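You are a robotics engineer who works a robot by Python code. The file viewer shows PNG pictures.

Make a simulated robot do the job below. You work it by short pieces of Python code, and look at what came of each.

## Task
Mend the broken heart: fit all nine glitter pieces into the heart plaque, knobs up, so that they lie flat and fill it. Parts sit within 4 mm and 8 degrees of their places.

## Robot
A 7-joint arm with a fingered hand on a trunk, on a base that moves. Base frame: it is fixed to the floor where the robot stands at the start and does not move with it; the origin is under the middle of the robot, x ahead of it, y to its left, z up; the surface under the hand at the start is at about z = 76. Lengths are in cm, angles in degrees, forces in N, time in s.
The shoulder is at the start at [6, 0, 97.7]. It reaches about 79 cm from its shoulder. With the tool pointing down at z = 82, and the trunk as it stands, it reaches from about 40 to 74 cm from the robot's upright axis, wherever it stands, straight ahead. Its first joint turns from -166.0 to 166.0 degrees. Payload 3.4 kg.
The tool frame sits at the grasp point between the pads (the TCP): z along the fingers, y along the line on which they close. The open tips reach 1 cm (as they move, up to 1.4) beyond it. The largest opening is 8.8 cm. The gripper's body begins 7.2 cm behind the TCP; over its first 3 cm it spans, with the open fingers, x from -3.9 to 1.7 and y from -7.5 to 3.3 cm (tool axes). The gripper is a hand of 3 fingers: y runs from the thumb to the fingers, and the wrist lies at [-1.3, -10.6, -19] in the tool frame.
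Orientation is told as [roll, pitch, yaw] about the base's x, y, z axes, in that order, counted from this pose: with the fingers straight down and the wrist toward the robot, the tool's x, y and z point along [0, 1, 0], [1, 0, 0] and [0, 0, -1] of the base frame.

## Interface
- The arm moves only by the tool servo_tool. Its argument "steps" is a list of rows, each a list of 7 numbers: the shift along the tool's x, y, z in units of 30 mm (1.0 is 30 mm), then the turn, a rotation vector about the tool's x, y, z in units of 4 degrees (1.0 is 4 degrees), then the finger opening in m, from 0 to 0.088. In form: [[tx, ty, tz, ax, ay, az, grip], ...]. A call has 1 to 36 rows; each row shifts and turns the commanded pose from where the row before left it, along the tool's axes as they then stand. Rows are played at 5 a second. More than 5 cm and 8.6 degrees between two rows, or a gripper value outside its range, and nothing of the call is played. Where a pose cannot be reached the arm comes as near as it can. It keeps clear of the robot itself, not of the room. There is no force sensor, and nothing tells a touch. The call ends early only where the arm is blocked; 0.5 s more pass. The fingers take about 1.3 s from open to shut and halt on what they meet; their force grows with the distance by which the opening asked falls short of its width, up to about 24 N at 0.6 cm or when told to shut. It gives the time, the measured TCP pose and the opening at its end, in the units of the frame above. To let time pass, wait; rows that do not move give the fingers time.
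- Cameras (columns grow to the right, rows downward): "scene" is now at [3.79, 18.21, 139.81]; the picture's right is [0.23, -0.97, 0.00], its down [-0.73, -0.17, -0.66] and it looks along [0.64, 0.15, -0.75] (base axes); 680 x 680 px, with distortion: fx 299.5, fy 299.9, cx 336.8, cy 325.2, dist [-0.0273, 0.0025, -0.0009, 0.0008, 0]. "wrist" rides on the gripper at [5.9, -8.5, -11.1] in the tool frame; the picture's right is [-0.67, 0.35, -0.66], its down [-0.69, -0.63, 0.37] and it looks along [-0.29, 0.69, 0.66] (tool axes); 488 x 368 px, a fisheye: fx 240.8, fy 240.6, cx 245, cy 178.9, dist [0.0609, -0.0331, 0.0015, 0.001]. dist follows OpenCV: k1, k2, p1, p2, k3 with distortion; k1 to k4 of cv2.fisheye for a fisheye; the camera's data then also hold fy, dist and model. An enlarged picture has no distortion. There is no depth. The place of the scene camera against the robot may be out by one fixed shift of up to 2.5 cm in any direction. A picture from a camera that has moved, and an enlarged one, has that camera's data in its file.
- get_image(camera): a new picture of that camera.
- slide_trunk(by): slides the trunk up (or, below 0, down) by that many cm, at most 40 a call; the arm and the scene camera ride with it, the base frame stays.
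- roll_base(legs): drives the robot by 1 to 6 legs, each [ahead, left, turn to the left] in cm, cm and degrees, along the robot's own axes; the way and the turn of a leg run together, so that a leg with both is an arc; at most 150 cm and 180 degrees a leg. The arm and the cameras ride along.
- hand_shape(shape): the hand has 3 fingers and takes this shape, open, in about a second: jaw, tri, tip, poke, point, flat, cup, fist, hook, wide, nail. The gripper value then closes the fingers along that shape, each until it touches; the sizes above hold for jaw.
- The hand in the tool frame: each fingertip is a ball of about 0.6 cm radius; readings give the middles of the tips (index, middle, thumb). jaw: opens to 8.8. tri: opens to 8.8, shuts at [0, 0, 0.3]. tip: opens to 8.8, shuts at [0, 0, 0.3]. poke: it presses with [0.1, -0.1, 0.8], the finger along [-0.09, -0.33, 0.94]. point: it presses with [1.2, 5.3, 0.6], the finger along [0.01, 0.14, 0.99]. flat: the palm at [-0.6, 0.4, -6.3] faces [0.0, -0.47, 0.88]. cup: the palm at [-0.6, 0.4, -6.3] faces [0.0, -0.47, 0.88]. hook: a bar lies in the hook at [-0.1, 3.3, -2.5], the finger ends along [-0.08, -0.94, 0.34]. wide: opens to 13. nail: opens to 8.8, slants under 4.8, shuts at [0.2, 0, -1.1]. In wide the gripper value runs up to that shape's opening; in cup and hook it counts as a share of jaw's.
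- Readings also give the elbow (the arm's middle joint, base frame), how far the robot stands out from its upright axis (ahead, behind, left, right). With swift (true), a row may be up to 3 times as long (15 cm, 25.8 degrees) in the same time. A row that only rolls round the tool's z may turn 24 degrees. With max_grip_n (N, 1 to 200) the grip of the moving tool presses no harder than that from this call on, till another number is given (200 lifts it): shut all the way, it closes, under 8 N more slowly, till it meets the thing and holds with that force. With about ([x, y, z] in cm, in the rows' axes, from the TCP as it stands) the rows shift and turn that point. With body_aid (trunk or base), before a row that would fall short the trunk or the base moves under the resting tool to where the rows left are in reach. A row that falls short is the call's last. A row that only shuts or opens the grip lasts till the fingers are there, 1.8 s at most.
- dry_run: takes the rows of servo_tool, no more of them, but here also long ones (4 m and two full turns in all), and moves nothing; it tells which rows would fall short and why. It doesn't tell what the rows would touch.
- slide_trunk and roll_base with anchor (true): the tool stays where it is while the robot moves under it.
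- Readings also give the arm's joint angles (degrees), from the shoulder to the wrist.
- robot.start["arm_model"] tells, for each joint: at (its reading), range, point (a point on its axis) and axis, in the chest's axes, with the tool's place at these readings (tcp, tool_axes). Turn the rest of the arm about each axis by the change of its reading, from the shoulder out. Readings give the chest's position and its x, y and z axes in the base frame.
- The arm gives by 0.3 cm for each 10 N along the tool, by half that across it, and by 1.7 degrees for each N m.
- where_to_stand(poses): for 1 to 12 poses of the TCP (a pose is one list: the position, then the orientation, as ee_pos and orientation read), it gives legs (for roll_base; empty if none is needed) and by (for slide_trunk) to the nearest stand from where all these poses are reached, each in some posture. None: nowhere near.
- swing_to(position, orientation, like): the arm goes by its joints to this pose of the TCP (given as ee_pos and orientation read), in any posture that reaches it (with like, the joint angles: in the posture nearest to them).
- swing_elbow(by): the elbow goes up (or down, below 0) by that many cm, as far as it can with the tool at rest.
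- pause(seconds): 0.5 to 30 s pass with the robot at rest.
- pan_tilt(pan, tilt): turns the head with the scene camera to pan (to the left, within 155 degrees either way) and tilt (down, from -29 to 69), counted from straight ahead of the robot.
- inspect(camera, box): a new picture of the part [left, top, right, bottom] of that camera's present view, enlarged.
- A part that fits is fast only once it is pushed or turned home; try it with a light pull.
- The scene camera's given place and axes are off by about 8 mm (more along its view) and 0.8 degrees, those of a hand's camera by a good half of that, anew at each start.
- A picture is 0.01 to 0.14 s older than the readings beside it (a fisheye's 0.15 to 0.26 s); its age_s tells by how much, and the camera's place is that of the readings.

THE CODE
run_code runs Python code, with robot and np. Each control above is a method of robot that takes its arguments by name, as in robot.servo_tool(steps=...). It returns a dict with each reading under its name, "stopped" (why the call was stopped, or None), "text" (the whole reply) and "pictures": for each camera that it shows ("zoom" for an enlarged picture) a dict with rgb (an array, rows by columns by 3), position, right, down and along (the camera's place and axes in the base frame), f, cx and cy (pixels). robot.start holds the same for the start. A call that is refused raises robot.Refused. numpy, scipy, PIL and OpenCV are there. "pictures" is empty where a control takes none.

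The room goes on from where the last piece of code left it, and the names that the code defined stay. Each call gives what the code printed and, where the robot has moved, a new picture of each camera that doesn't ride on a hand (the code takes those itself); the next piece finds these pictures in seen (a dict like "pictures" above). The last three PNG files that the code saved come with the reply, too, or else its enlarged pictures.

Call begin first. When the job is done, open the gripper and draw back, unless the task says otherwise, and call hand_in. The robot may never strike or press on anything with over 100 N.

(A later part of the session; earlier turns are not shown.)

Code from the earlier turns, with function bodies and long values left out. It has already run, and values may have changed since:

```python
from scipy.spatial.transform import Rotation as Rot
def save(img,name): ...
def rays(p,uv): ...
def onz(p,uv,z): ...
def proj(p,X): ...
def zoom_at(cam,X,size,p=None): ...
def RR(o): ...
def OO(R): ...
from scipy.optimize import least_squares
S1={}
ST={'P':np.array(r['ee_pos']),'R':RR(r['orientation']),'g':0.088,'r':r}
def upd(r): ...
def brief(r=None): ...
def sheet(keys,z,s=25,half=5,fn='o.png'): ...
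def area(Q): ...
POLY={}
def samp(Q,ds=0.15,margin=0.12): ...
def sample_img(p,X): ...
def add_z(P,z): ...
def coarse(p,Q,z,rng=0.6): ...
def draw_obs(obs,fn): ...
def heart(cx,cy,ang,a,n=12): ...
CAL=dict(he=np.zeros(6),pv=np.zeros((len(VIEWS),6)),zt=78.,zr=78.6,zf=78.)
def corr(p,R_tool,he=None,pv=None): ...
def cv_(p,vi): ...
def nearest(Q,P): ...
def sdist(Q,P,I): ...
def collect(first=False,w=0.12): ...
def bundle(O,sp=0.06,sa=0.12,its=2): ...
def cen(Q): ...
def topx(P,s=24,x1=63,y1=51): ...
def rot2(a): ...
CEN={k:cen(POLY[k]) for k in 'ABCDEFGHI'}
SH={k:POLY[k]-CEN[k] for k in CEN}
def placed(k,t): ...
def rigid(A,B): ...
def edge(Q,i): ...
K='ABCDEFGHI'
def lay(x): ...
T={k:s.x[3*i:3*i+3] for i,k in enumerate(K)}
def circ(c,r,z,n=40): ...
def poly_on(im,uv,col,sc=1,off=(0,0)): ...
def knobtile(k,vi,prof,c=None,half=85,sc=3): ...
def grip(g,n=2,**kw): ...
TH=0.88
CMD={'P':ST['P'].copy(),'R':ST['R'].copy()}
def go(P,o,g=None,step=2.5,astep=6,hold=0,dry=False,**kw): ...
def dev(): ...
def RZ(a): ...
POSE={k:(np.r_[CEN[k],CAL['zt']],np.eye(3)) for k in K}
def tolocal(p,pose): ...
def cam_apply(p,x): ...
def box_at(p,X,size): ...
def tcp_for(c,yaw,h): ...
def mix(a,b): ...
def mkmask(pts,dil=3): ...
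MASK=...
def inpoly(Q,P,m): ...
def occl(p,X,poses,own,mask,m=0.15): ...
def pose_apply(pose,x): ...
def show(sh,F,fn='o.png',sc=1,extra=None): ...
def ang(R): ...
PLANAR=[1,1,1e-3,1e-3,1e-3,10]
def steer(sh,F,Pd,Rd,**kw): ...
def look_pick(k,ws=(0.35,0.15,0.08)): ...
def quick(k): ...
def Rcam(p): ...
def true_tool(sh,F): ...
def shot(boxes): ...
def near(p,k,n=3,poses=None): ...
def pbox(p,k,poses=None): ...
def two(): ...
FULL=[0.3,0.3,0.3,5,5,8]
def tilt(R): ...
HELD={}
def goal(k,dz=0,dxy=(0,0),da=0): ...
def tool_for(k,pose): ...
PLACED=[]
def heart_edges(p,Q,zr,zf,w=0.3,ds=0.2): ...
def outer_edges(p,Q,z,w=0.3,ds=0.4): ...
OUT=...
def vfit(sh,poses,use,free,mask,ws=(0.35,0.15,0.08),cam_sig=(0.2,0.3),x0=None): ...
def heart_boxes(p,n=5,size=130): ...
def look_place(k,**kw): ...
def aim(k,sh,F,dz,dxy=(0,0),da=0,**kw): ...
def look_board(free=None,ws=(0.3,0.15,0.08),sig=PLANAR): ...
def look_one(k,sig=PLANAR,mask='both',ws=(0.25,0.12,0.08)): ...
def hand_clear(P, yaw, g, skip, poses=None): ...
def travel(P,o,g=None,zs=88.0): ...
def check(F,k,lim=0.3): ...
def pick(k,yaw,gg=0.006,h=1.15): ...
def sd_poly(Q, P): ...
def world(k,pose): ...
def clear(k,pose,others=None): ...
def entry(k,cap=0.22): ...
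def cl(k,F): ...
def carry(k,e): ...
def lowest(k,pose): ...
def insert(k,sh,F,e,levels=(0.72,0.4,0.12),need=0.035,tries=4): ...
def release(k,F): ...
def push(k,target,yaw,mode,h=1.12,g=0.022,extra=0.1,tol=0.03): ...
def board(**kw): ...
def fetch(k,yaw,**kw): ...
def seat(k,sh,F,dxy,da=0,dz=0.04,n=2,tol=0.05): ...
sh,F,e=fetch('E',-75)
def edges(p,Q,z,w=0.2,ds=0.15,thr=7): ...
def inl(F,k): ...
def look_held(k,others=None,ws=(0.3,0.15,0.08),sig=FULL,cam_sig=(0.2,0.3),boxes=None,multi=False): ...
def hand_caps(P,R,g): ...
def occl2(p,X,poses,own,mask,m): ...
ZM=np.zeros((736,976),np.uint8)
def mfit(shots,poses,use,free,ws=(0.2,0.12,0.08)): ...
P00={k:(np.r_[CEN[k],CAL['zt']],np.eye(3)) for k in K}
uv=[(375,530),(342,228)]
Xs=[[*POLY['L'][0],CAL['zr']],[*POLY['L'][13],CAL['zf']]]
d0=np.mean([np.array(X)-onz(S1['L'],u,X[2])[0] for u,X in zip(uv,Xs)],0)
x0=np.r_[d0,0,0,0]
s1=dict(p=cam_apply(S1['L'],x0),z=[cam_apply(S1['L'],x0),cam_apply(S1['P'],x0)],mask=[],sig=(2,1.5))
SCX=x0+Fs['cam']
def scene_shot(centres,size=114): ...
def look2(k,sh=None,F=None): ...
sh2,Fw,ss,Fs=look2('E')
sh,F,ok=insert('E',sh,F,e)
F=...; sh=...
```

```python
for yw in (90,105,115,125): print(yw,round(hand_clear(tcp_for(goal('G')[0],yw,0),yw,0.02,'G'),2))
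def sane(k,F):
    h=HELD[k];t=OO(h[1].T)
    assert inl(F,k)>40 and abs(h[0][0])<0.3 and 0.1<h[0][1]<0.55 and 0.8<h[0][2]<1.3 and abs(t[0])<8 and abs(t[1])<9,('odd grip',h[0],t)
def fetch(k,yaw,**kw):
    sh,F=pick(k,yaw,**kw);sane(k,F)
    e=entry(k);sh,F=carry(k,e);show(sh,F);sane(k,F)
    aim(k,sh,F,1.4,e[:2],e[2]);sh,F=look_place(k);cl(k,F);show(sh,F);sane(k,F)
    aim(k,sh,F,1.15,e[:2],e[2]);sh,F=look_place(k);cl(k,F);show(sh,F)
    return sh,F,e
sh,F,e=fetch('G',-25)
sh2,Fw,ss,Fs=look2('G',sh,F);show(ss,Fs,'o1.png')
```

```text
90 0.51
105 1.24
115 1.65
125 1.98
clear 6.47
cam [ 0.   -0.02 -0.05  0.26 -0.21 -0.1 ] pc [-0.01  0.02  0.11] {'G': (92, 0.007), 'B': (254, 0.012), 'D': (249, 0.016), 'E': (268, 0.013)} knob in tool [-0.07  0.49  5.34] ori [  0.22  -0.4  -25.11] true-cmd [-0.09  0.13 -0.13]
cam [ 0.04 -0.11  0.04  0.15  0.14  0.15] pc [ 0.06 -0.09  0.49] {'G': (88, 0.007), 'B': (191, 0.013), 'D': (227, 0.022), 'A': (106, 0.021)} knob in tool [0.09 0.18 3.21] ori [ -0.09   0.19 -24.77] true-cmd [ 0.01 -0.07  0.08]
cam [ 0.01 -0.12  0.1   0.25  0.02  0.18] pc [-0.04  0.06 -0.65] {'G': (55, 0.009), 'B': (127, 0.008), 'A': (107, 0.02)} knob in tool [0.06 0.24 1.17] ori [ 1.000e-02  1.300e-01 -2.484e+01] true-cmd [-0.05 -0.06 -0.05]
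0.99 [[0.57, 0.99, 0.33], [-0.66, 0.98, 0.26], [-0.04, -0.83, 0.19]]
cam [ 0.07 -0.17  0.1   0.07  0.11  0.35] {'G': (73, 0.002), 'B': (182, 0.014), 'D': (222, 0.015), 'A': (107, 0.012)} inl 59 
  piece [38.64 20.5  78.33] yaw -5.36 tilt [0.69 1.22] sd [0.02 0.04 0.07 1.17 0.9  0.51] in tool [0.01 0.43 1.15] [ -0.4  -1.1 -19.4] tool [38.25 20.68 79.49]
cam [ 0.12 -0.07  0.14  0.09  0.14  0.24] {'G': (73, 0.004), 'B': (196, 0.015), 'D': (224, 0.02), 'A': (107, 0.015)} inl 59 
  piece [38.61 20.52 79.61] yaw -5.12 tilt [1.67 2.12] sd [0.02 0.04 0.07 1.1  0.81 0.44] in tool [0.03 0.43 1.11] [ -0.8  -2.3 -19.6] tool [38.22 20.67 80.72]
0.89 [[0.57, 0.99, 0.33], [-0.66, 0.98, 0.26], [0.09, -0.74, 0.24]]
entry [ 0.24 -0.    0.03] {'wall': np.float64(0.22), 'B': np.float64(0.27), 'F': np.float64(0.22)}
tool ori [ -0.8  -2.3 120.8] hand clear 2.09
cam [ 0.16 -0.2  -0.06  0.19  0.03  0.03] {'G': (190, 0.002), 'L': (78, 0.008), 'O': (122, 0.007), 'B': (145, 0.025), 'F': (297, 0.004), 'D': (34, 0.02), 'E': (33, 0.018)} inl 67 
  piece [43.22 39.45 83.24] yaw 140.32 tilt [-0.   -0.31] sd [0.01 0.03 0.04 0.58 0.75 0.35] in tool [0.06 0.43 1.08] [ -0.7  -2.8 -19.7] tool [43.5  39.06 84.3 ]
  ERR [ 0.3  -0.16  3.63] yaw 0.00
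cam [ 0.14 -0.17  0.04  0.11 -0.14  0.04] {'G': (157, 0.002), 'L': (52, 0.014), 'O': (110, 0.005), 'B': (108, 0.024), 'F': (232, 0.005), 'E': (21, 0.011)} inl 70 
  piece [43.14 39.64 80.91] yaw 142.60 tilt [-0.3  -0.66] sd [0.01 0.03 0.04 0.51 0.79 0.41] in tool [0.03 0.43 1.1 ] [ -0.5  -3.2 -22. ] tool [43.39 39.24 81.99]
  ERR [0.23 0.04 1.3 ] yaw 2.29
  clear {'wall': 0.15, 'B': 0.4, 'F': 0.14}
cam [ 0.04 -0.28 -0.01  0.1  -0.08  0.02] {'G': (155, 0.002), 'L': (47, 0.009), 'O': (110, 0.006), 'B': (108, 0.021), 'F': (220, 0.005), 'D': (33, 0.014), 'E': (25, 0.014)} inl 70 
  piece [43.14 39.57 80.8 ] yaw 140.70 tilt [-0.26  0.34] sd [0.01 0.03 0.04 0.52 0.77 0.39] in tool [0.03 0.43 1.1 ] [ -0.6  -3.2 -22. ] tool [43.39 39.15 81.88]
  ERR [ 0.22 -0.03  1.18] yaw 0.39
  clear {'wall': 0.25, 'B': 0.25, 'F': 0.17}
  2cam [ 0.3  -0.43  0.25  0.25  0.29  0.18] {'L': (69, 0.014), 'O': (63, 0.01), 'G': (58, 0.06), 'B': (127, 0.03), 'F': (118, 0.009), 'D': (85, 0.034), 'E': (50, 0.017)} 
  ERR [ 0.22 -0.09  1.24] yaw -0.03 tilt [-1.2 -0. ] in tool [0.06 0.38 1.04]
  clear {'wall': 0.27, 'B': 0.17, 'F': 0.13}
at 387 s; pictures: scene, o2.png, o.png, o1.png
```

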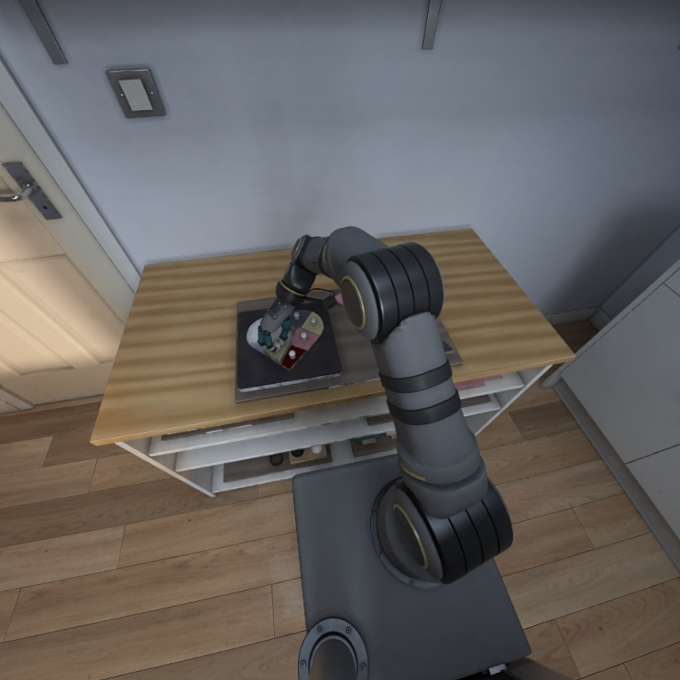

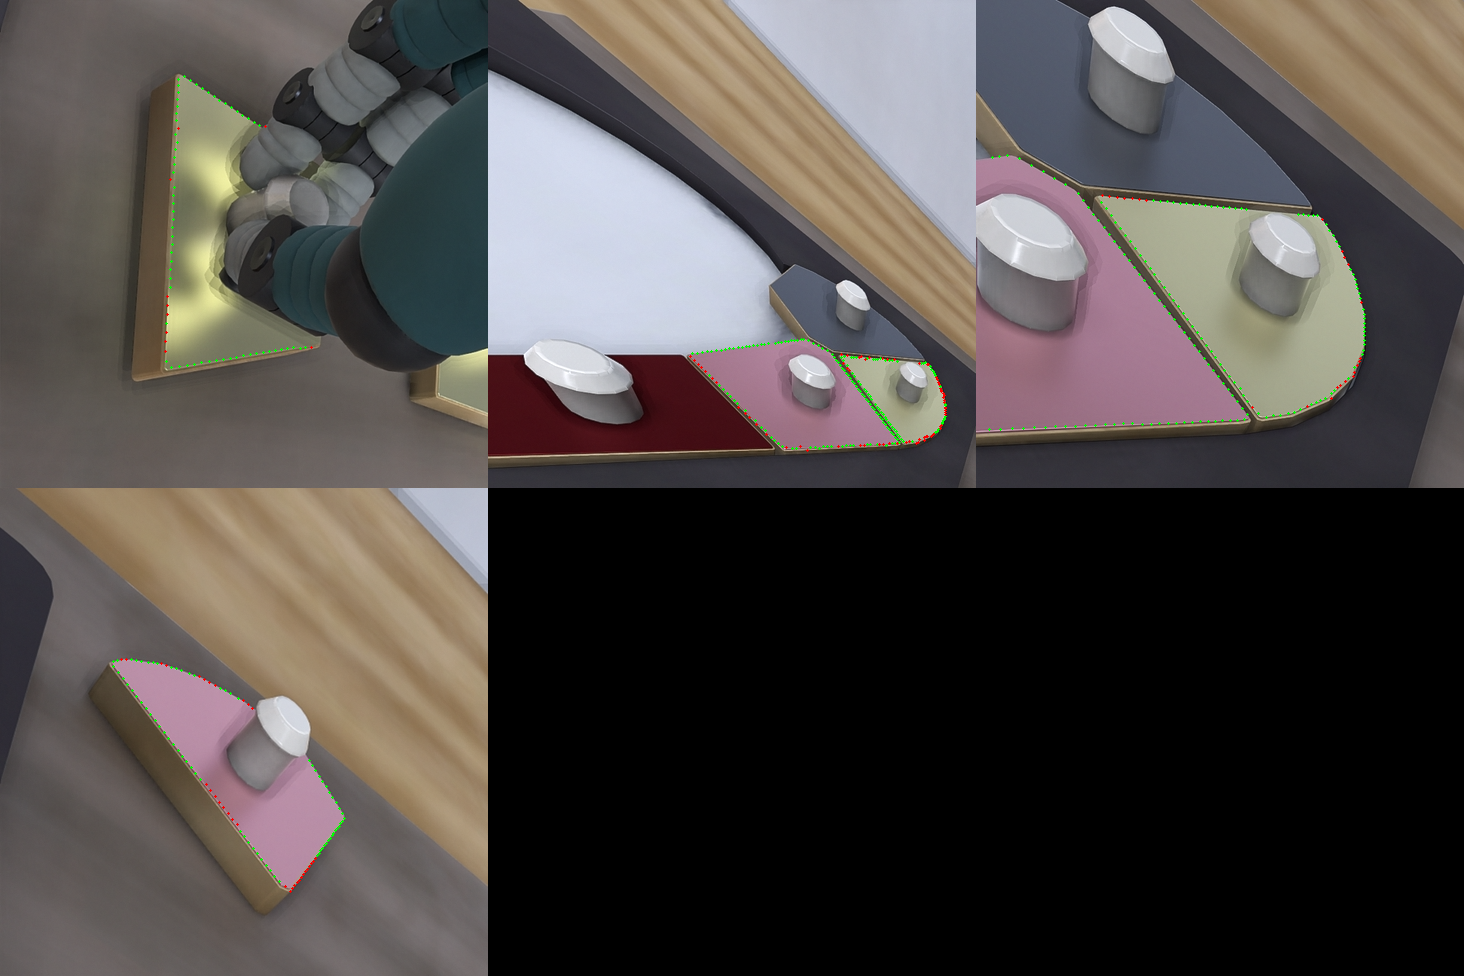

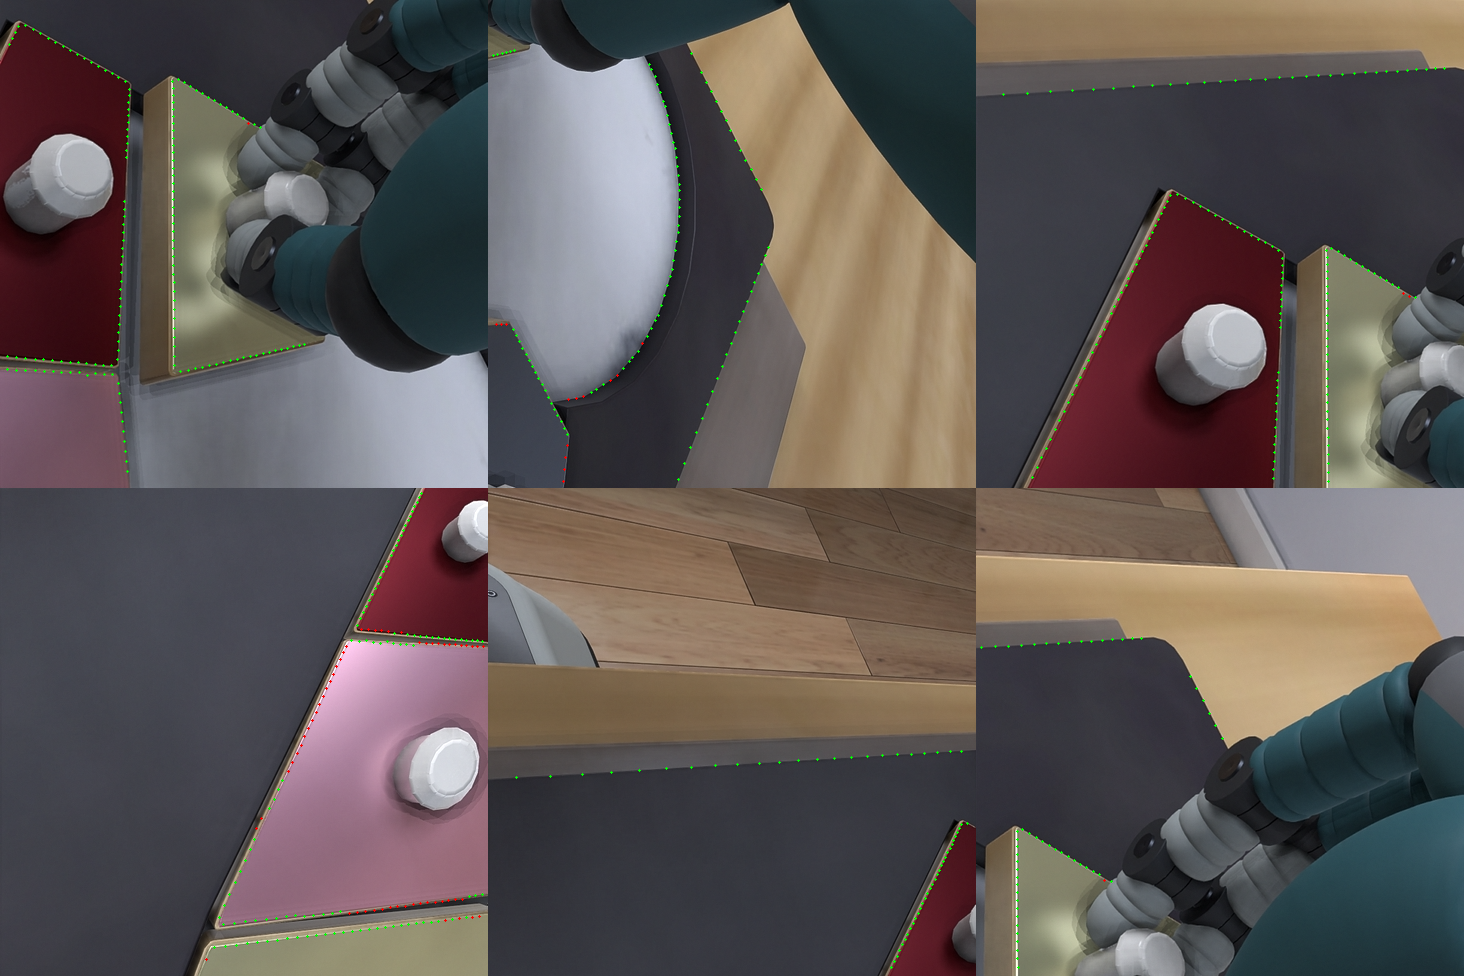

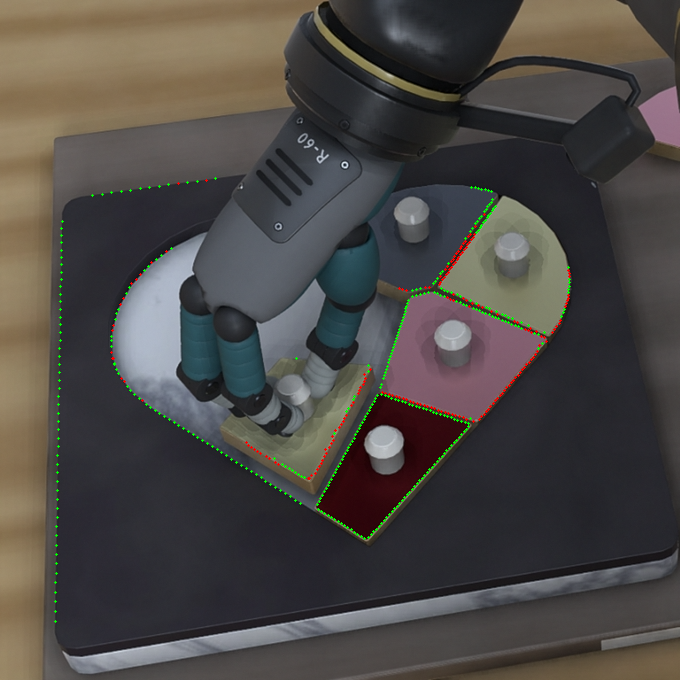

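```python
sh,F,ok=insert('G',sh,F,e)
if ok:
    sh,F=seat('G',sh,F,(-0.08,-0.02),0,n=3)
    sh,F=release('G',F)
    save(scene_shot([(47,37.5,79.3)])['z'][0]['rgb'],'o2.png')
```

```text
cam [ 0.14 -0.17  0.11  0.09 -0.02  0.05] {'G': (150, 0.002), 'L': (47, 0.012), 'O': (112, 0.004), 'B': (110, 0.021), 'F': (215, 0.007), 'D': (23, 0.017), 'E': (26, 0.017)} inl 70 
  piece [43.16 39.56 80.35] yaw 141.34 tilt [-0.04  1.  ] sd [0.01 0.02 0.03 0.57 0.71 0.36] in tool [-0.    0.39  1.1 ] [ -1.8  -2.7 -23.1] tool [43.36 39.15 81.44]
  ERR [ 0.24 -0.05  0.74] yaw 1.03
  clear {'wall': 0.27, 'B': 0.27, 'F': 0.14}
cam [ 0.19 -0.26  0.02  0.23  0.3  -0.18] {'G': (149, 0.001), 'L': (46, 0.012), 'O': (96, 0.004), 'B': (108, 0.028), 'F': (207, 0.013), 'D': (20, 0.008), 'E': (27, 0.024)} inl 70 
  piece [43.17 39.61 80.03] yaw 143.32 tilt [-1.29  1.28] sd [0.01 0.02 0.03 0.55 0.68 0.37] in tool [0.04 0.35 1.05] [ -3.2  -3.6 -26. ] tool [43.38 39.25 81.06]
  ERR [0.26 0.01 0.41] yaw 3.01
  clear {'wall': 0.17, 'B': 0.41, 'F': 0.1}
cam [ 0.14 -0.23  0.15  0.15  0.14 -0.21] {'G': (133, 0.001), 'L': (44, 0.011), 'O': (99, 0.004), 'B': (106, 0.017), 'F': (195, 0.017), 'D': (16, 0.008), 'E': (32, 0.025)} inl 71 
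  piece [43.08 39.52 79.83] yaw 140.14 tilt [-1.   -0.08] sd [0.01 0.03 0.04 0.45 0.79 0.45] in tool [0.05 0.36 1.04] [ -3.4  -4.3 -25.8] tool [43.25 39.14 80.84]
  ERR [ 0.16 -0.08  0.21] yaw -0.17
  clear {'wall': 0.21, 'B': 0.16, 'F': 0.12}
cam [ 0.26 -0.25  0.12  0.12  0.13 -0.14] {'G': (129, 0.001), 'L': (45, 0.014), 'O': (101, 0.003), 'B': (89, 0.014), 'F': (181, 0.018), 'E': (32, 0.019)} inl 64 
  piece [42.86 39.64 79.64] yaw 139.94 tilt [0.41 0.06] sd [0.01 0.03 0.03 0.53 0.77 0.42] in tool [0.05 0.36 1.03] [ -3.   -2.9 -25.5] tool [43.04 39.26 80.65]
  ERR [-0.05  0.04  0.03] yaw -0.38
  clear {'wall': -0.03, 'B': 0.21, 'F': 0.12}
cam [ 0.09 -0.22  0.06  0.07  0.22 -0.11] {'G': (128, 0.001), 'L': (45, 0.015), 'O': (100, 0.003), 'B': (82, 0.016), 'F': (198, 0.016), 'E': (31, 0.023)} inl 65 
  piece [42.85 39.6  79.69] yaw 140.47 tilt [-0.35 -0.06] sd [0.01 0.03 0.04 0.49 0.79 0.46] in tool [0.05 0.36 1.03] [ -3.1  -3.7 -25.6] tool [43.02 39.22 80.7 ]
  ERR [-0.07 -0.    0.07] yaw 0.16
  clear {'wall': 0.01, 'B': 0.18, 'F': 0.06}
cam [ 0.02 -0.1  -0.05  0.01 -0.15 -0.01] {'L': (51, 0.014), 'O': (96, 0.003), 'B': (341, 0.022), 'F': (473, 0.003), 'D': (110, 0.002), 'E': (89, 0.008), 'G': (439, 0.009)}
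  B err [-0.1   0.02 -0.  ] yaw 0.40 tilt [-0.  0.] sd [0.01 0.01 0.   0.   0.   0.12]
  F err [-0.09 -0.02 -0.  ] yaw 0.35 tilt [-0. -0.] sd [0.01 0.01 0.   0.   0.   0.07]
  D err [ 0.02 -0.04  0.  ] yaw -0.81 tilt [ 0. -0.] sd [0.01 0.02 0.   0.   0.   0.14]
  E err [-0.01  0.04  0.  ] yaw -0.82 tilt [-0.  0.] sd [0.01 0.02 0.   0.   0.   0.29]
  G err [-0.15 -0.04  0.  ] yaw 0.25 tilt [ 0. -0.] sd [0.01 0.01 0.   0.   0.   0.09]
  full G [-0.14 -0.11  0.11] tilt [0.4 1.2]
  clear {'wall': -0.02, 'B': 0.12, 'F': 0.06}
at 399 s; pictures: scene, o.png, o2.png
```

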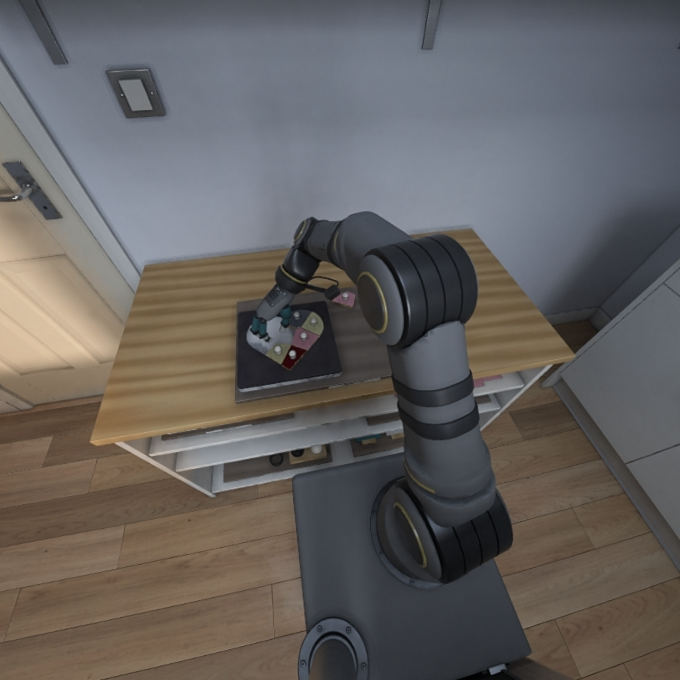

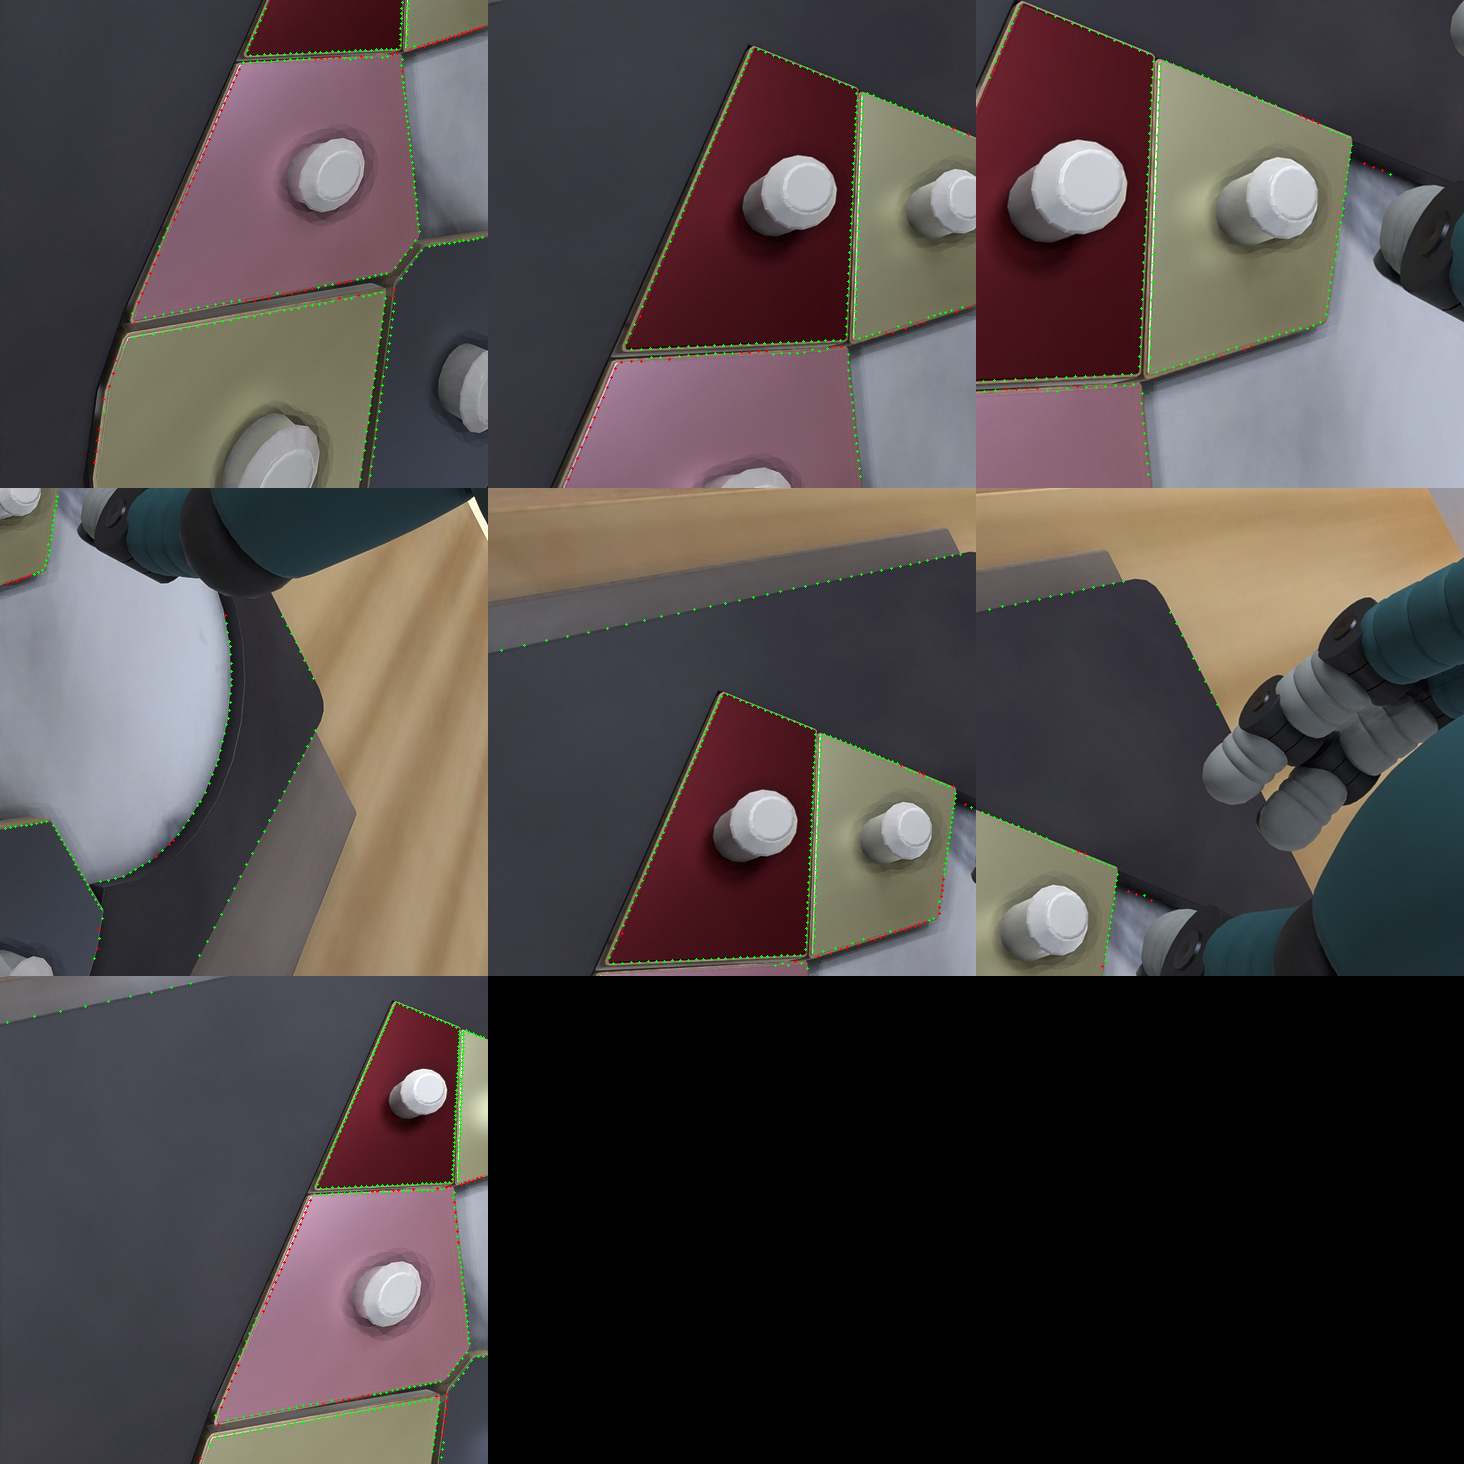

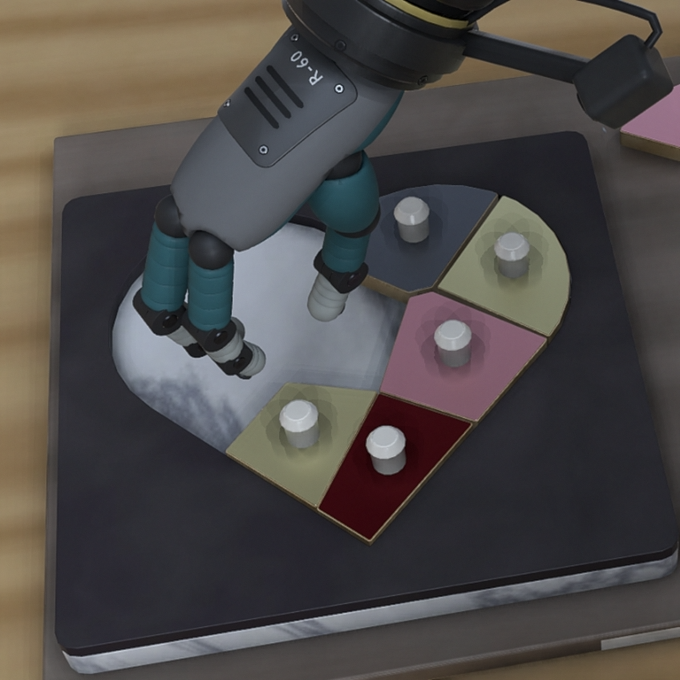

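```python
sh,F,e=fetch('I',-88)
sh2,Fw,ss,Fs=look2('I',sh,F);show(ss,Fs,'o1.png')
```

```text
clear 4.91
cam [-0.    0.01 -0.08 -0.09 -0.34 -0.  ] pc [ 0.06 -0.15  0.08] {'I': (95, 0.006)} knob in tool [-0.02  0.62  5.49] ori [  0.58  -0.29 -87.89] true-cmd [0.15 0.2  0.01]
cam [ 0.   -0.    0.04 -0.14 -0.3   0.  ] pc [-0.08  0.06 -0.09] {'I': (86, 0.004)} knob in tool [-0.03  0.15  3.12] ori [  0.11  -0.12 -87.96] true-cmd [0.1  0.16 0.13]
cam [ 0.    0.    0.13 -0.03 -0.    0.  ] pc [-0.11 -0.09 -0.19] {'I': (46, 0.002)} knob in tool [-0.05  0.41  1.42] ori [ -0.69   0.11 -87.96] true-cmd [0.05 0.23 0.25]
Traceback (most recent call last):
  File "code55", line 2, in <module>
    sh,F,e=fetch('I',-88)
           ~~~~~^^^^^^^^^
  File "code53", line 7, in fetch
    sh,F=pick(k,yaw,**kw);sane(k,F)
         ~~~~^^^^^^^^^^^^
  File "code40", line 22, in pick
    sh,F=look_pick(k);check(F,k)
                      ~~~~~^^^^^
  File "code40", line 14, in check
    n,m=F['st'].get(k,(0,9));assert n>50 and m<0.022 and np.linalg.norm(F['x'][6:8])<lim,('bad fit',n,m,F['x'][6:])
                                    ^^^^^^^^^^^^^^^^^^^^^^^^^^^^^^^^^^^^^^^^^^^^^^^^^^^^
AssertionError: ('bad fit', 46, 0.002, array([-1.08655656e-01, -8.88099405e-02, -3.31979807e-06, -1.30887057e-07,
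        3.01057620e-07, -1.87813736e-01]))
at 414 s; pictures: scene, o1.png
```

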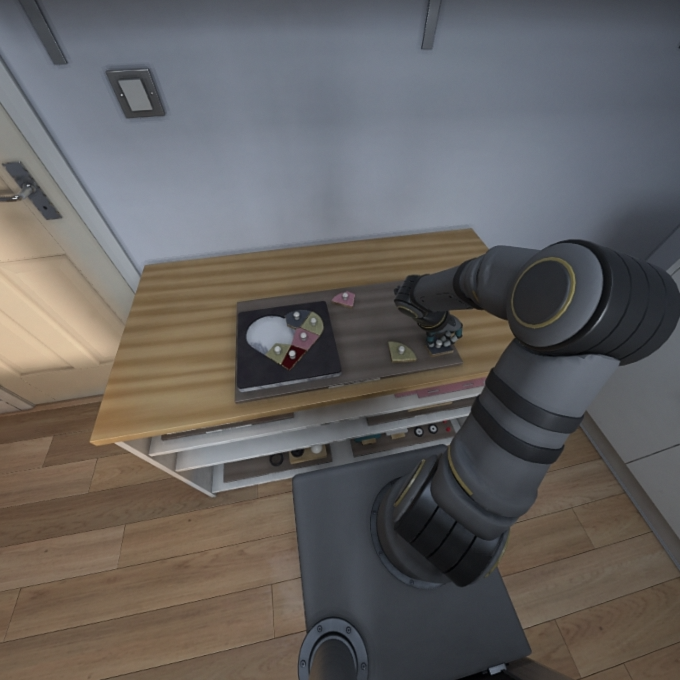

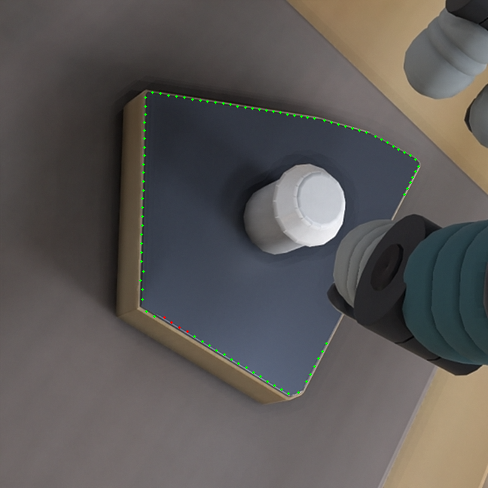

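```python
k='I';yaw=-88
sh=shot(lambda p:[box_at(p,POSE[k][0],135)])
F=vfit(sh,POSE,[k],{k:PLANAR},MASK['open'],cam_sig=(0.06,0.15));Pt,Rt=true_tool(sh,F);c=F['poses'][k][0]
print(F['x'].round(2),F['st'],'knob in tool',(Rt.T@(c-Pt)).round(2));brief()
show(sh,F,sc=2,extra=[circ(c,0.62,c[2]),circ(c,0.74,c[2]+1.3),circ(c,0.48,c[2]+1.7)])
save(zoom_at('scene',ST['P'],50)['rgb'],'o2.png')
```

```text
[ 0.    0.    0.01 -0.01  0.    0.   -0.09 -0.   -0.    0.    0.   -0.06] {'I': (46, 0.002)} knob in tool [-0.03  0.32  1.29]
414.3 [38.26, 1.92, 79.38] [-0.6, 0.3, -87.9] 2.17 [50.7, 25.3, 40.2, 122.3, -71.8, 55.1, 126.6] None
at 414 s; pictures: scene, o.png, o2.png
```

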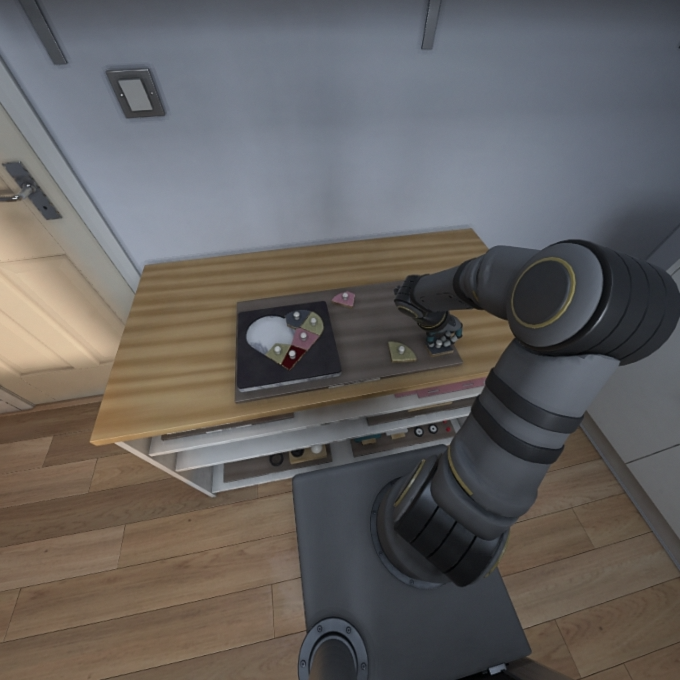

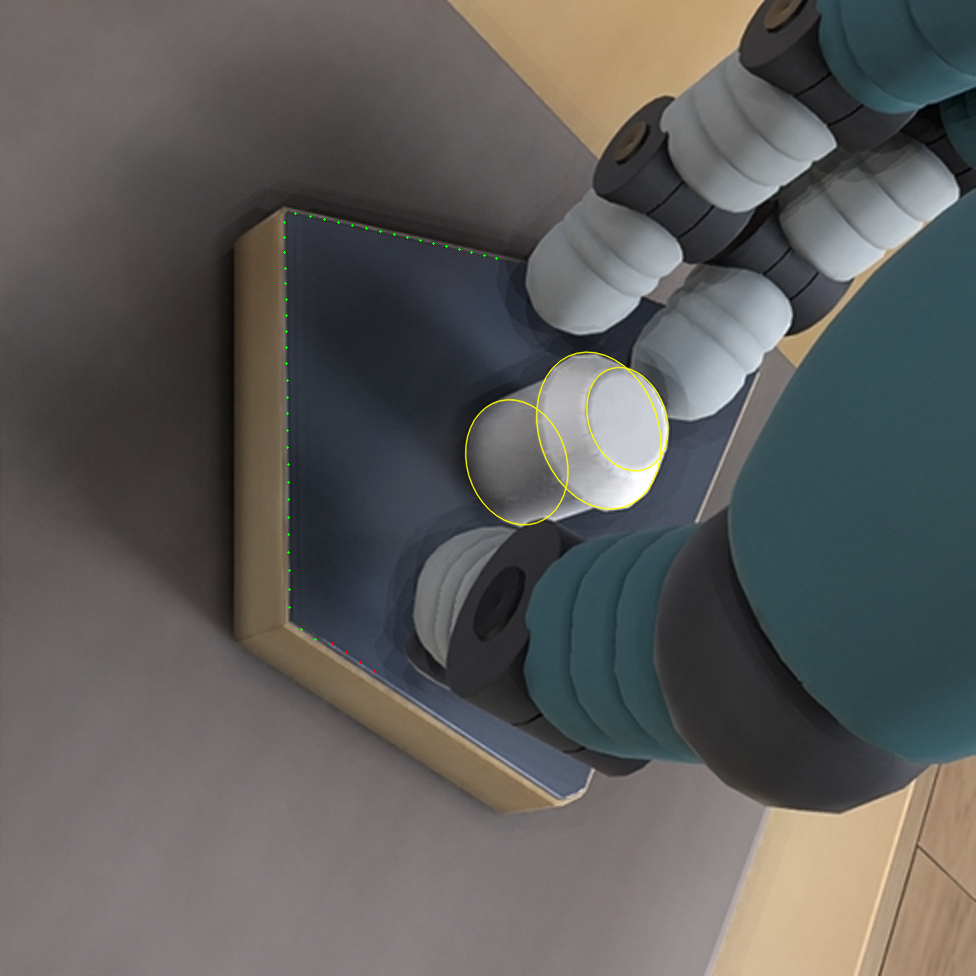

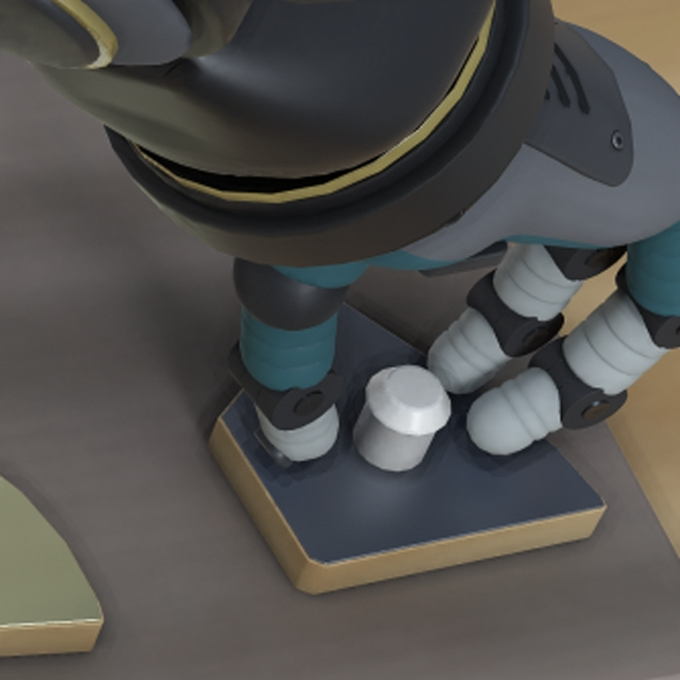

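```python
POSE[k]=F['poses'][k]
def close_lift(k,gg=0.006):
    r=robot.servo_tool(steps=[[0,0,0,0,0,0,g] for g in (0.019,0.0155,0.012,0.009,gg,gg)],max_grip_n=10);ST['g']=gg;upd(r);print(r['opening'],r['fingertips'])
    HELD.pop(k,None);assert ST['r']['opening']>0.45
    go(CMD['P']+[0,0,1.2],CMD['R'],step=0.4)
    sh,F=look_held(k,sig=[0.12,0.12,0.08,3,3,8]);show(sh,F,'o2.png');print(ST['r']['opening'],ST['r']['fingertips']);return sh,F
steer(sh,F,tcp_for(POSE[k][0],yaw,1.15),RR([0,0,yaw]),step=0.3)
sh,F=close_lift('I');sane('I',F)
e=entry(k);sh,F=carry(k,e);show(sh,F)
sh2,Fw,ss,Fs=look2('I',sh,F);show(ss,Fs,'o1.png')
```

```text
1.19 [[0.68, 0.94, 0.3], [-0.82, 1.15, 0.19], [0.09, -0.89, 0.11]]
cam [ 0.  0.  0.  0. -0.  0.] {'I': (68, 0.004)} inl 67 
  piece [37.99  1.49 79.47] yaw -4.18 tilt [3.78 2.63] sd [0.1  0.1  0.07 0.78 0.63 0.51] in tool [-0.16  0.35  1.02] [  2.4  -3.8 -83.7] tool [38.14  1.85 80.48]
1.11 [[0.68, 0.94, 0.3], [-0.82, 1.15, 0.19], [0.09, -0.89, 0.11]]
entry [ 0.1  -0.14 -0.27] {'wall': np.float64(0.22), 'G': np.float64(0.22)}
tool ori [  2.4  -3.8 106.2] hand clear 2.82
cam [ 0.06 -0.09  0.14 -0.22  0.1  -0.13] {'I': (137, 0.002), 'L': (62, 0.011), 'O': (135, 0.007), 'F': (102, 0.024), 'E': (19, 0.006), 'G': (172, 0.017)} inl 69 
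  piece [46.37 42.74 83.19] yaw -168.42 tilt [-1.96  5.81] sd [0.01 0.02 0.02 0.48 0.27 0.27] in tool [-0.11  0.27  1.02] [ -3.8  -3.6 -84.9] tool [46.4 42.4 84.2]
  ERR [ 0.11 -0.32  3.58] yaw 1.39
  2cam [ 0.19 -0.06  0.14  0.02  0.18  0.05] {'L': (39, 0.024), 'O': (53, 0.007), 'I': (56, 0.033), 'B': (125, 0.034), 'F': (118, 0.01), 'D': (121, 0.016), 'E': (92, 0.009), 'G': (88, 0.039)} 
  ERR [ 0.1  -0.3   3.54] yaw 1.07 tilt [-1.6  5.2] in tool [-0.12  0.3   1.05]
  clear {'wall': 0.32, 'G': 0.06}
at 430 s; pictures: scene, o2.png, o.png, o1.png
```

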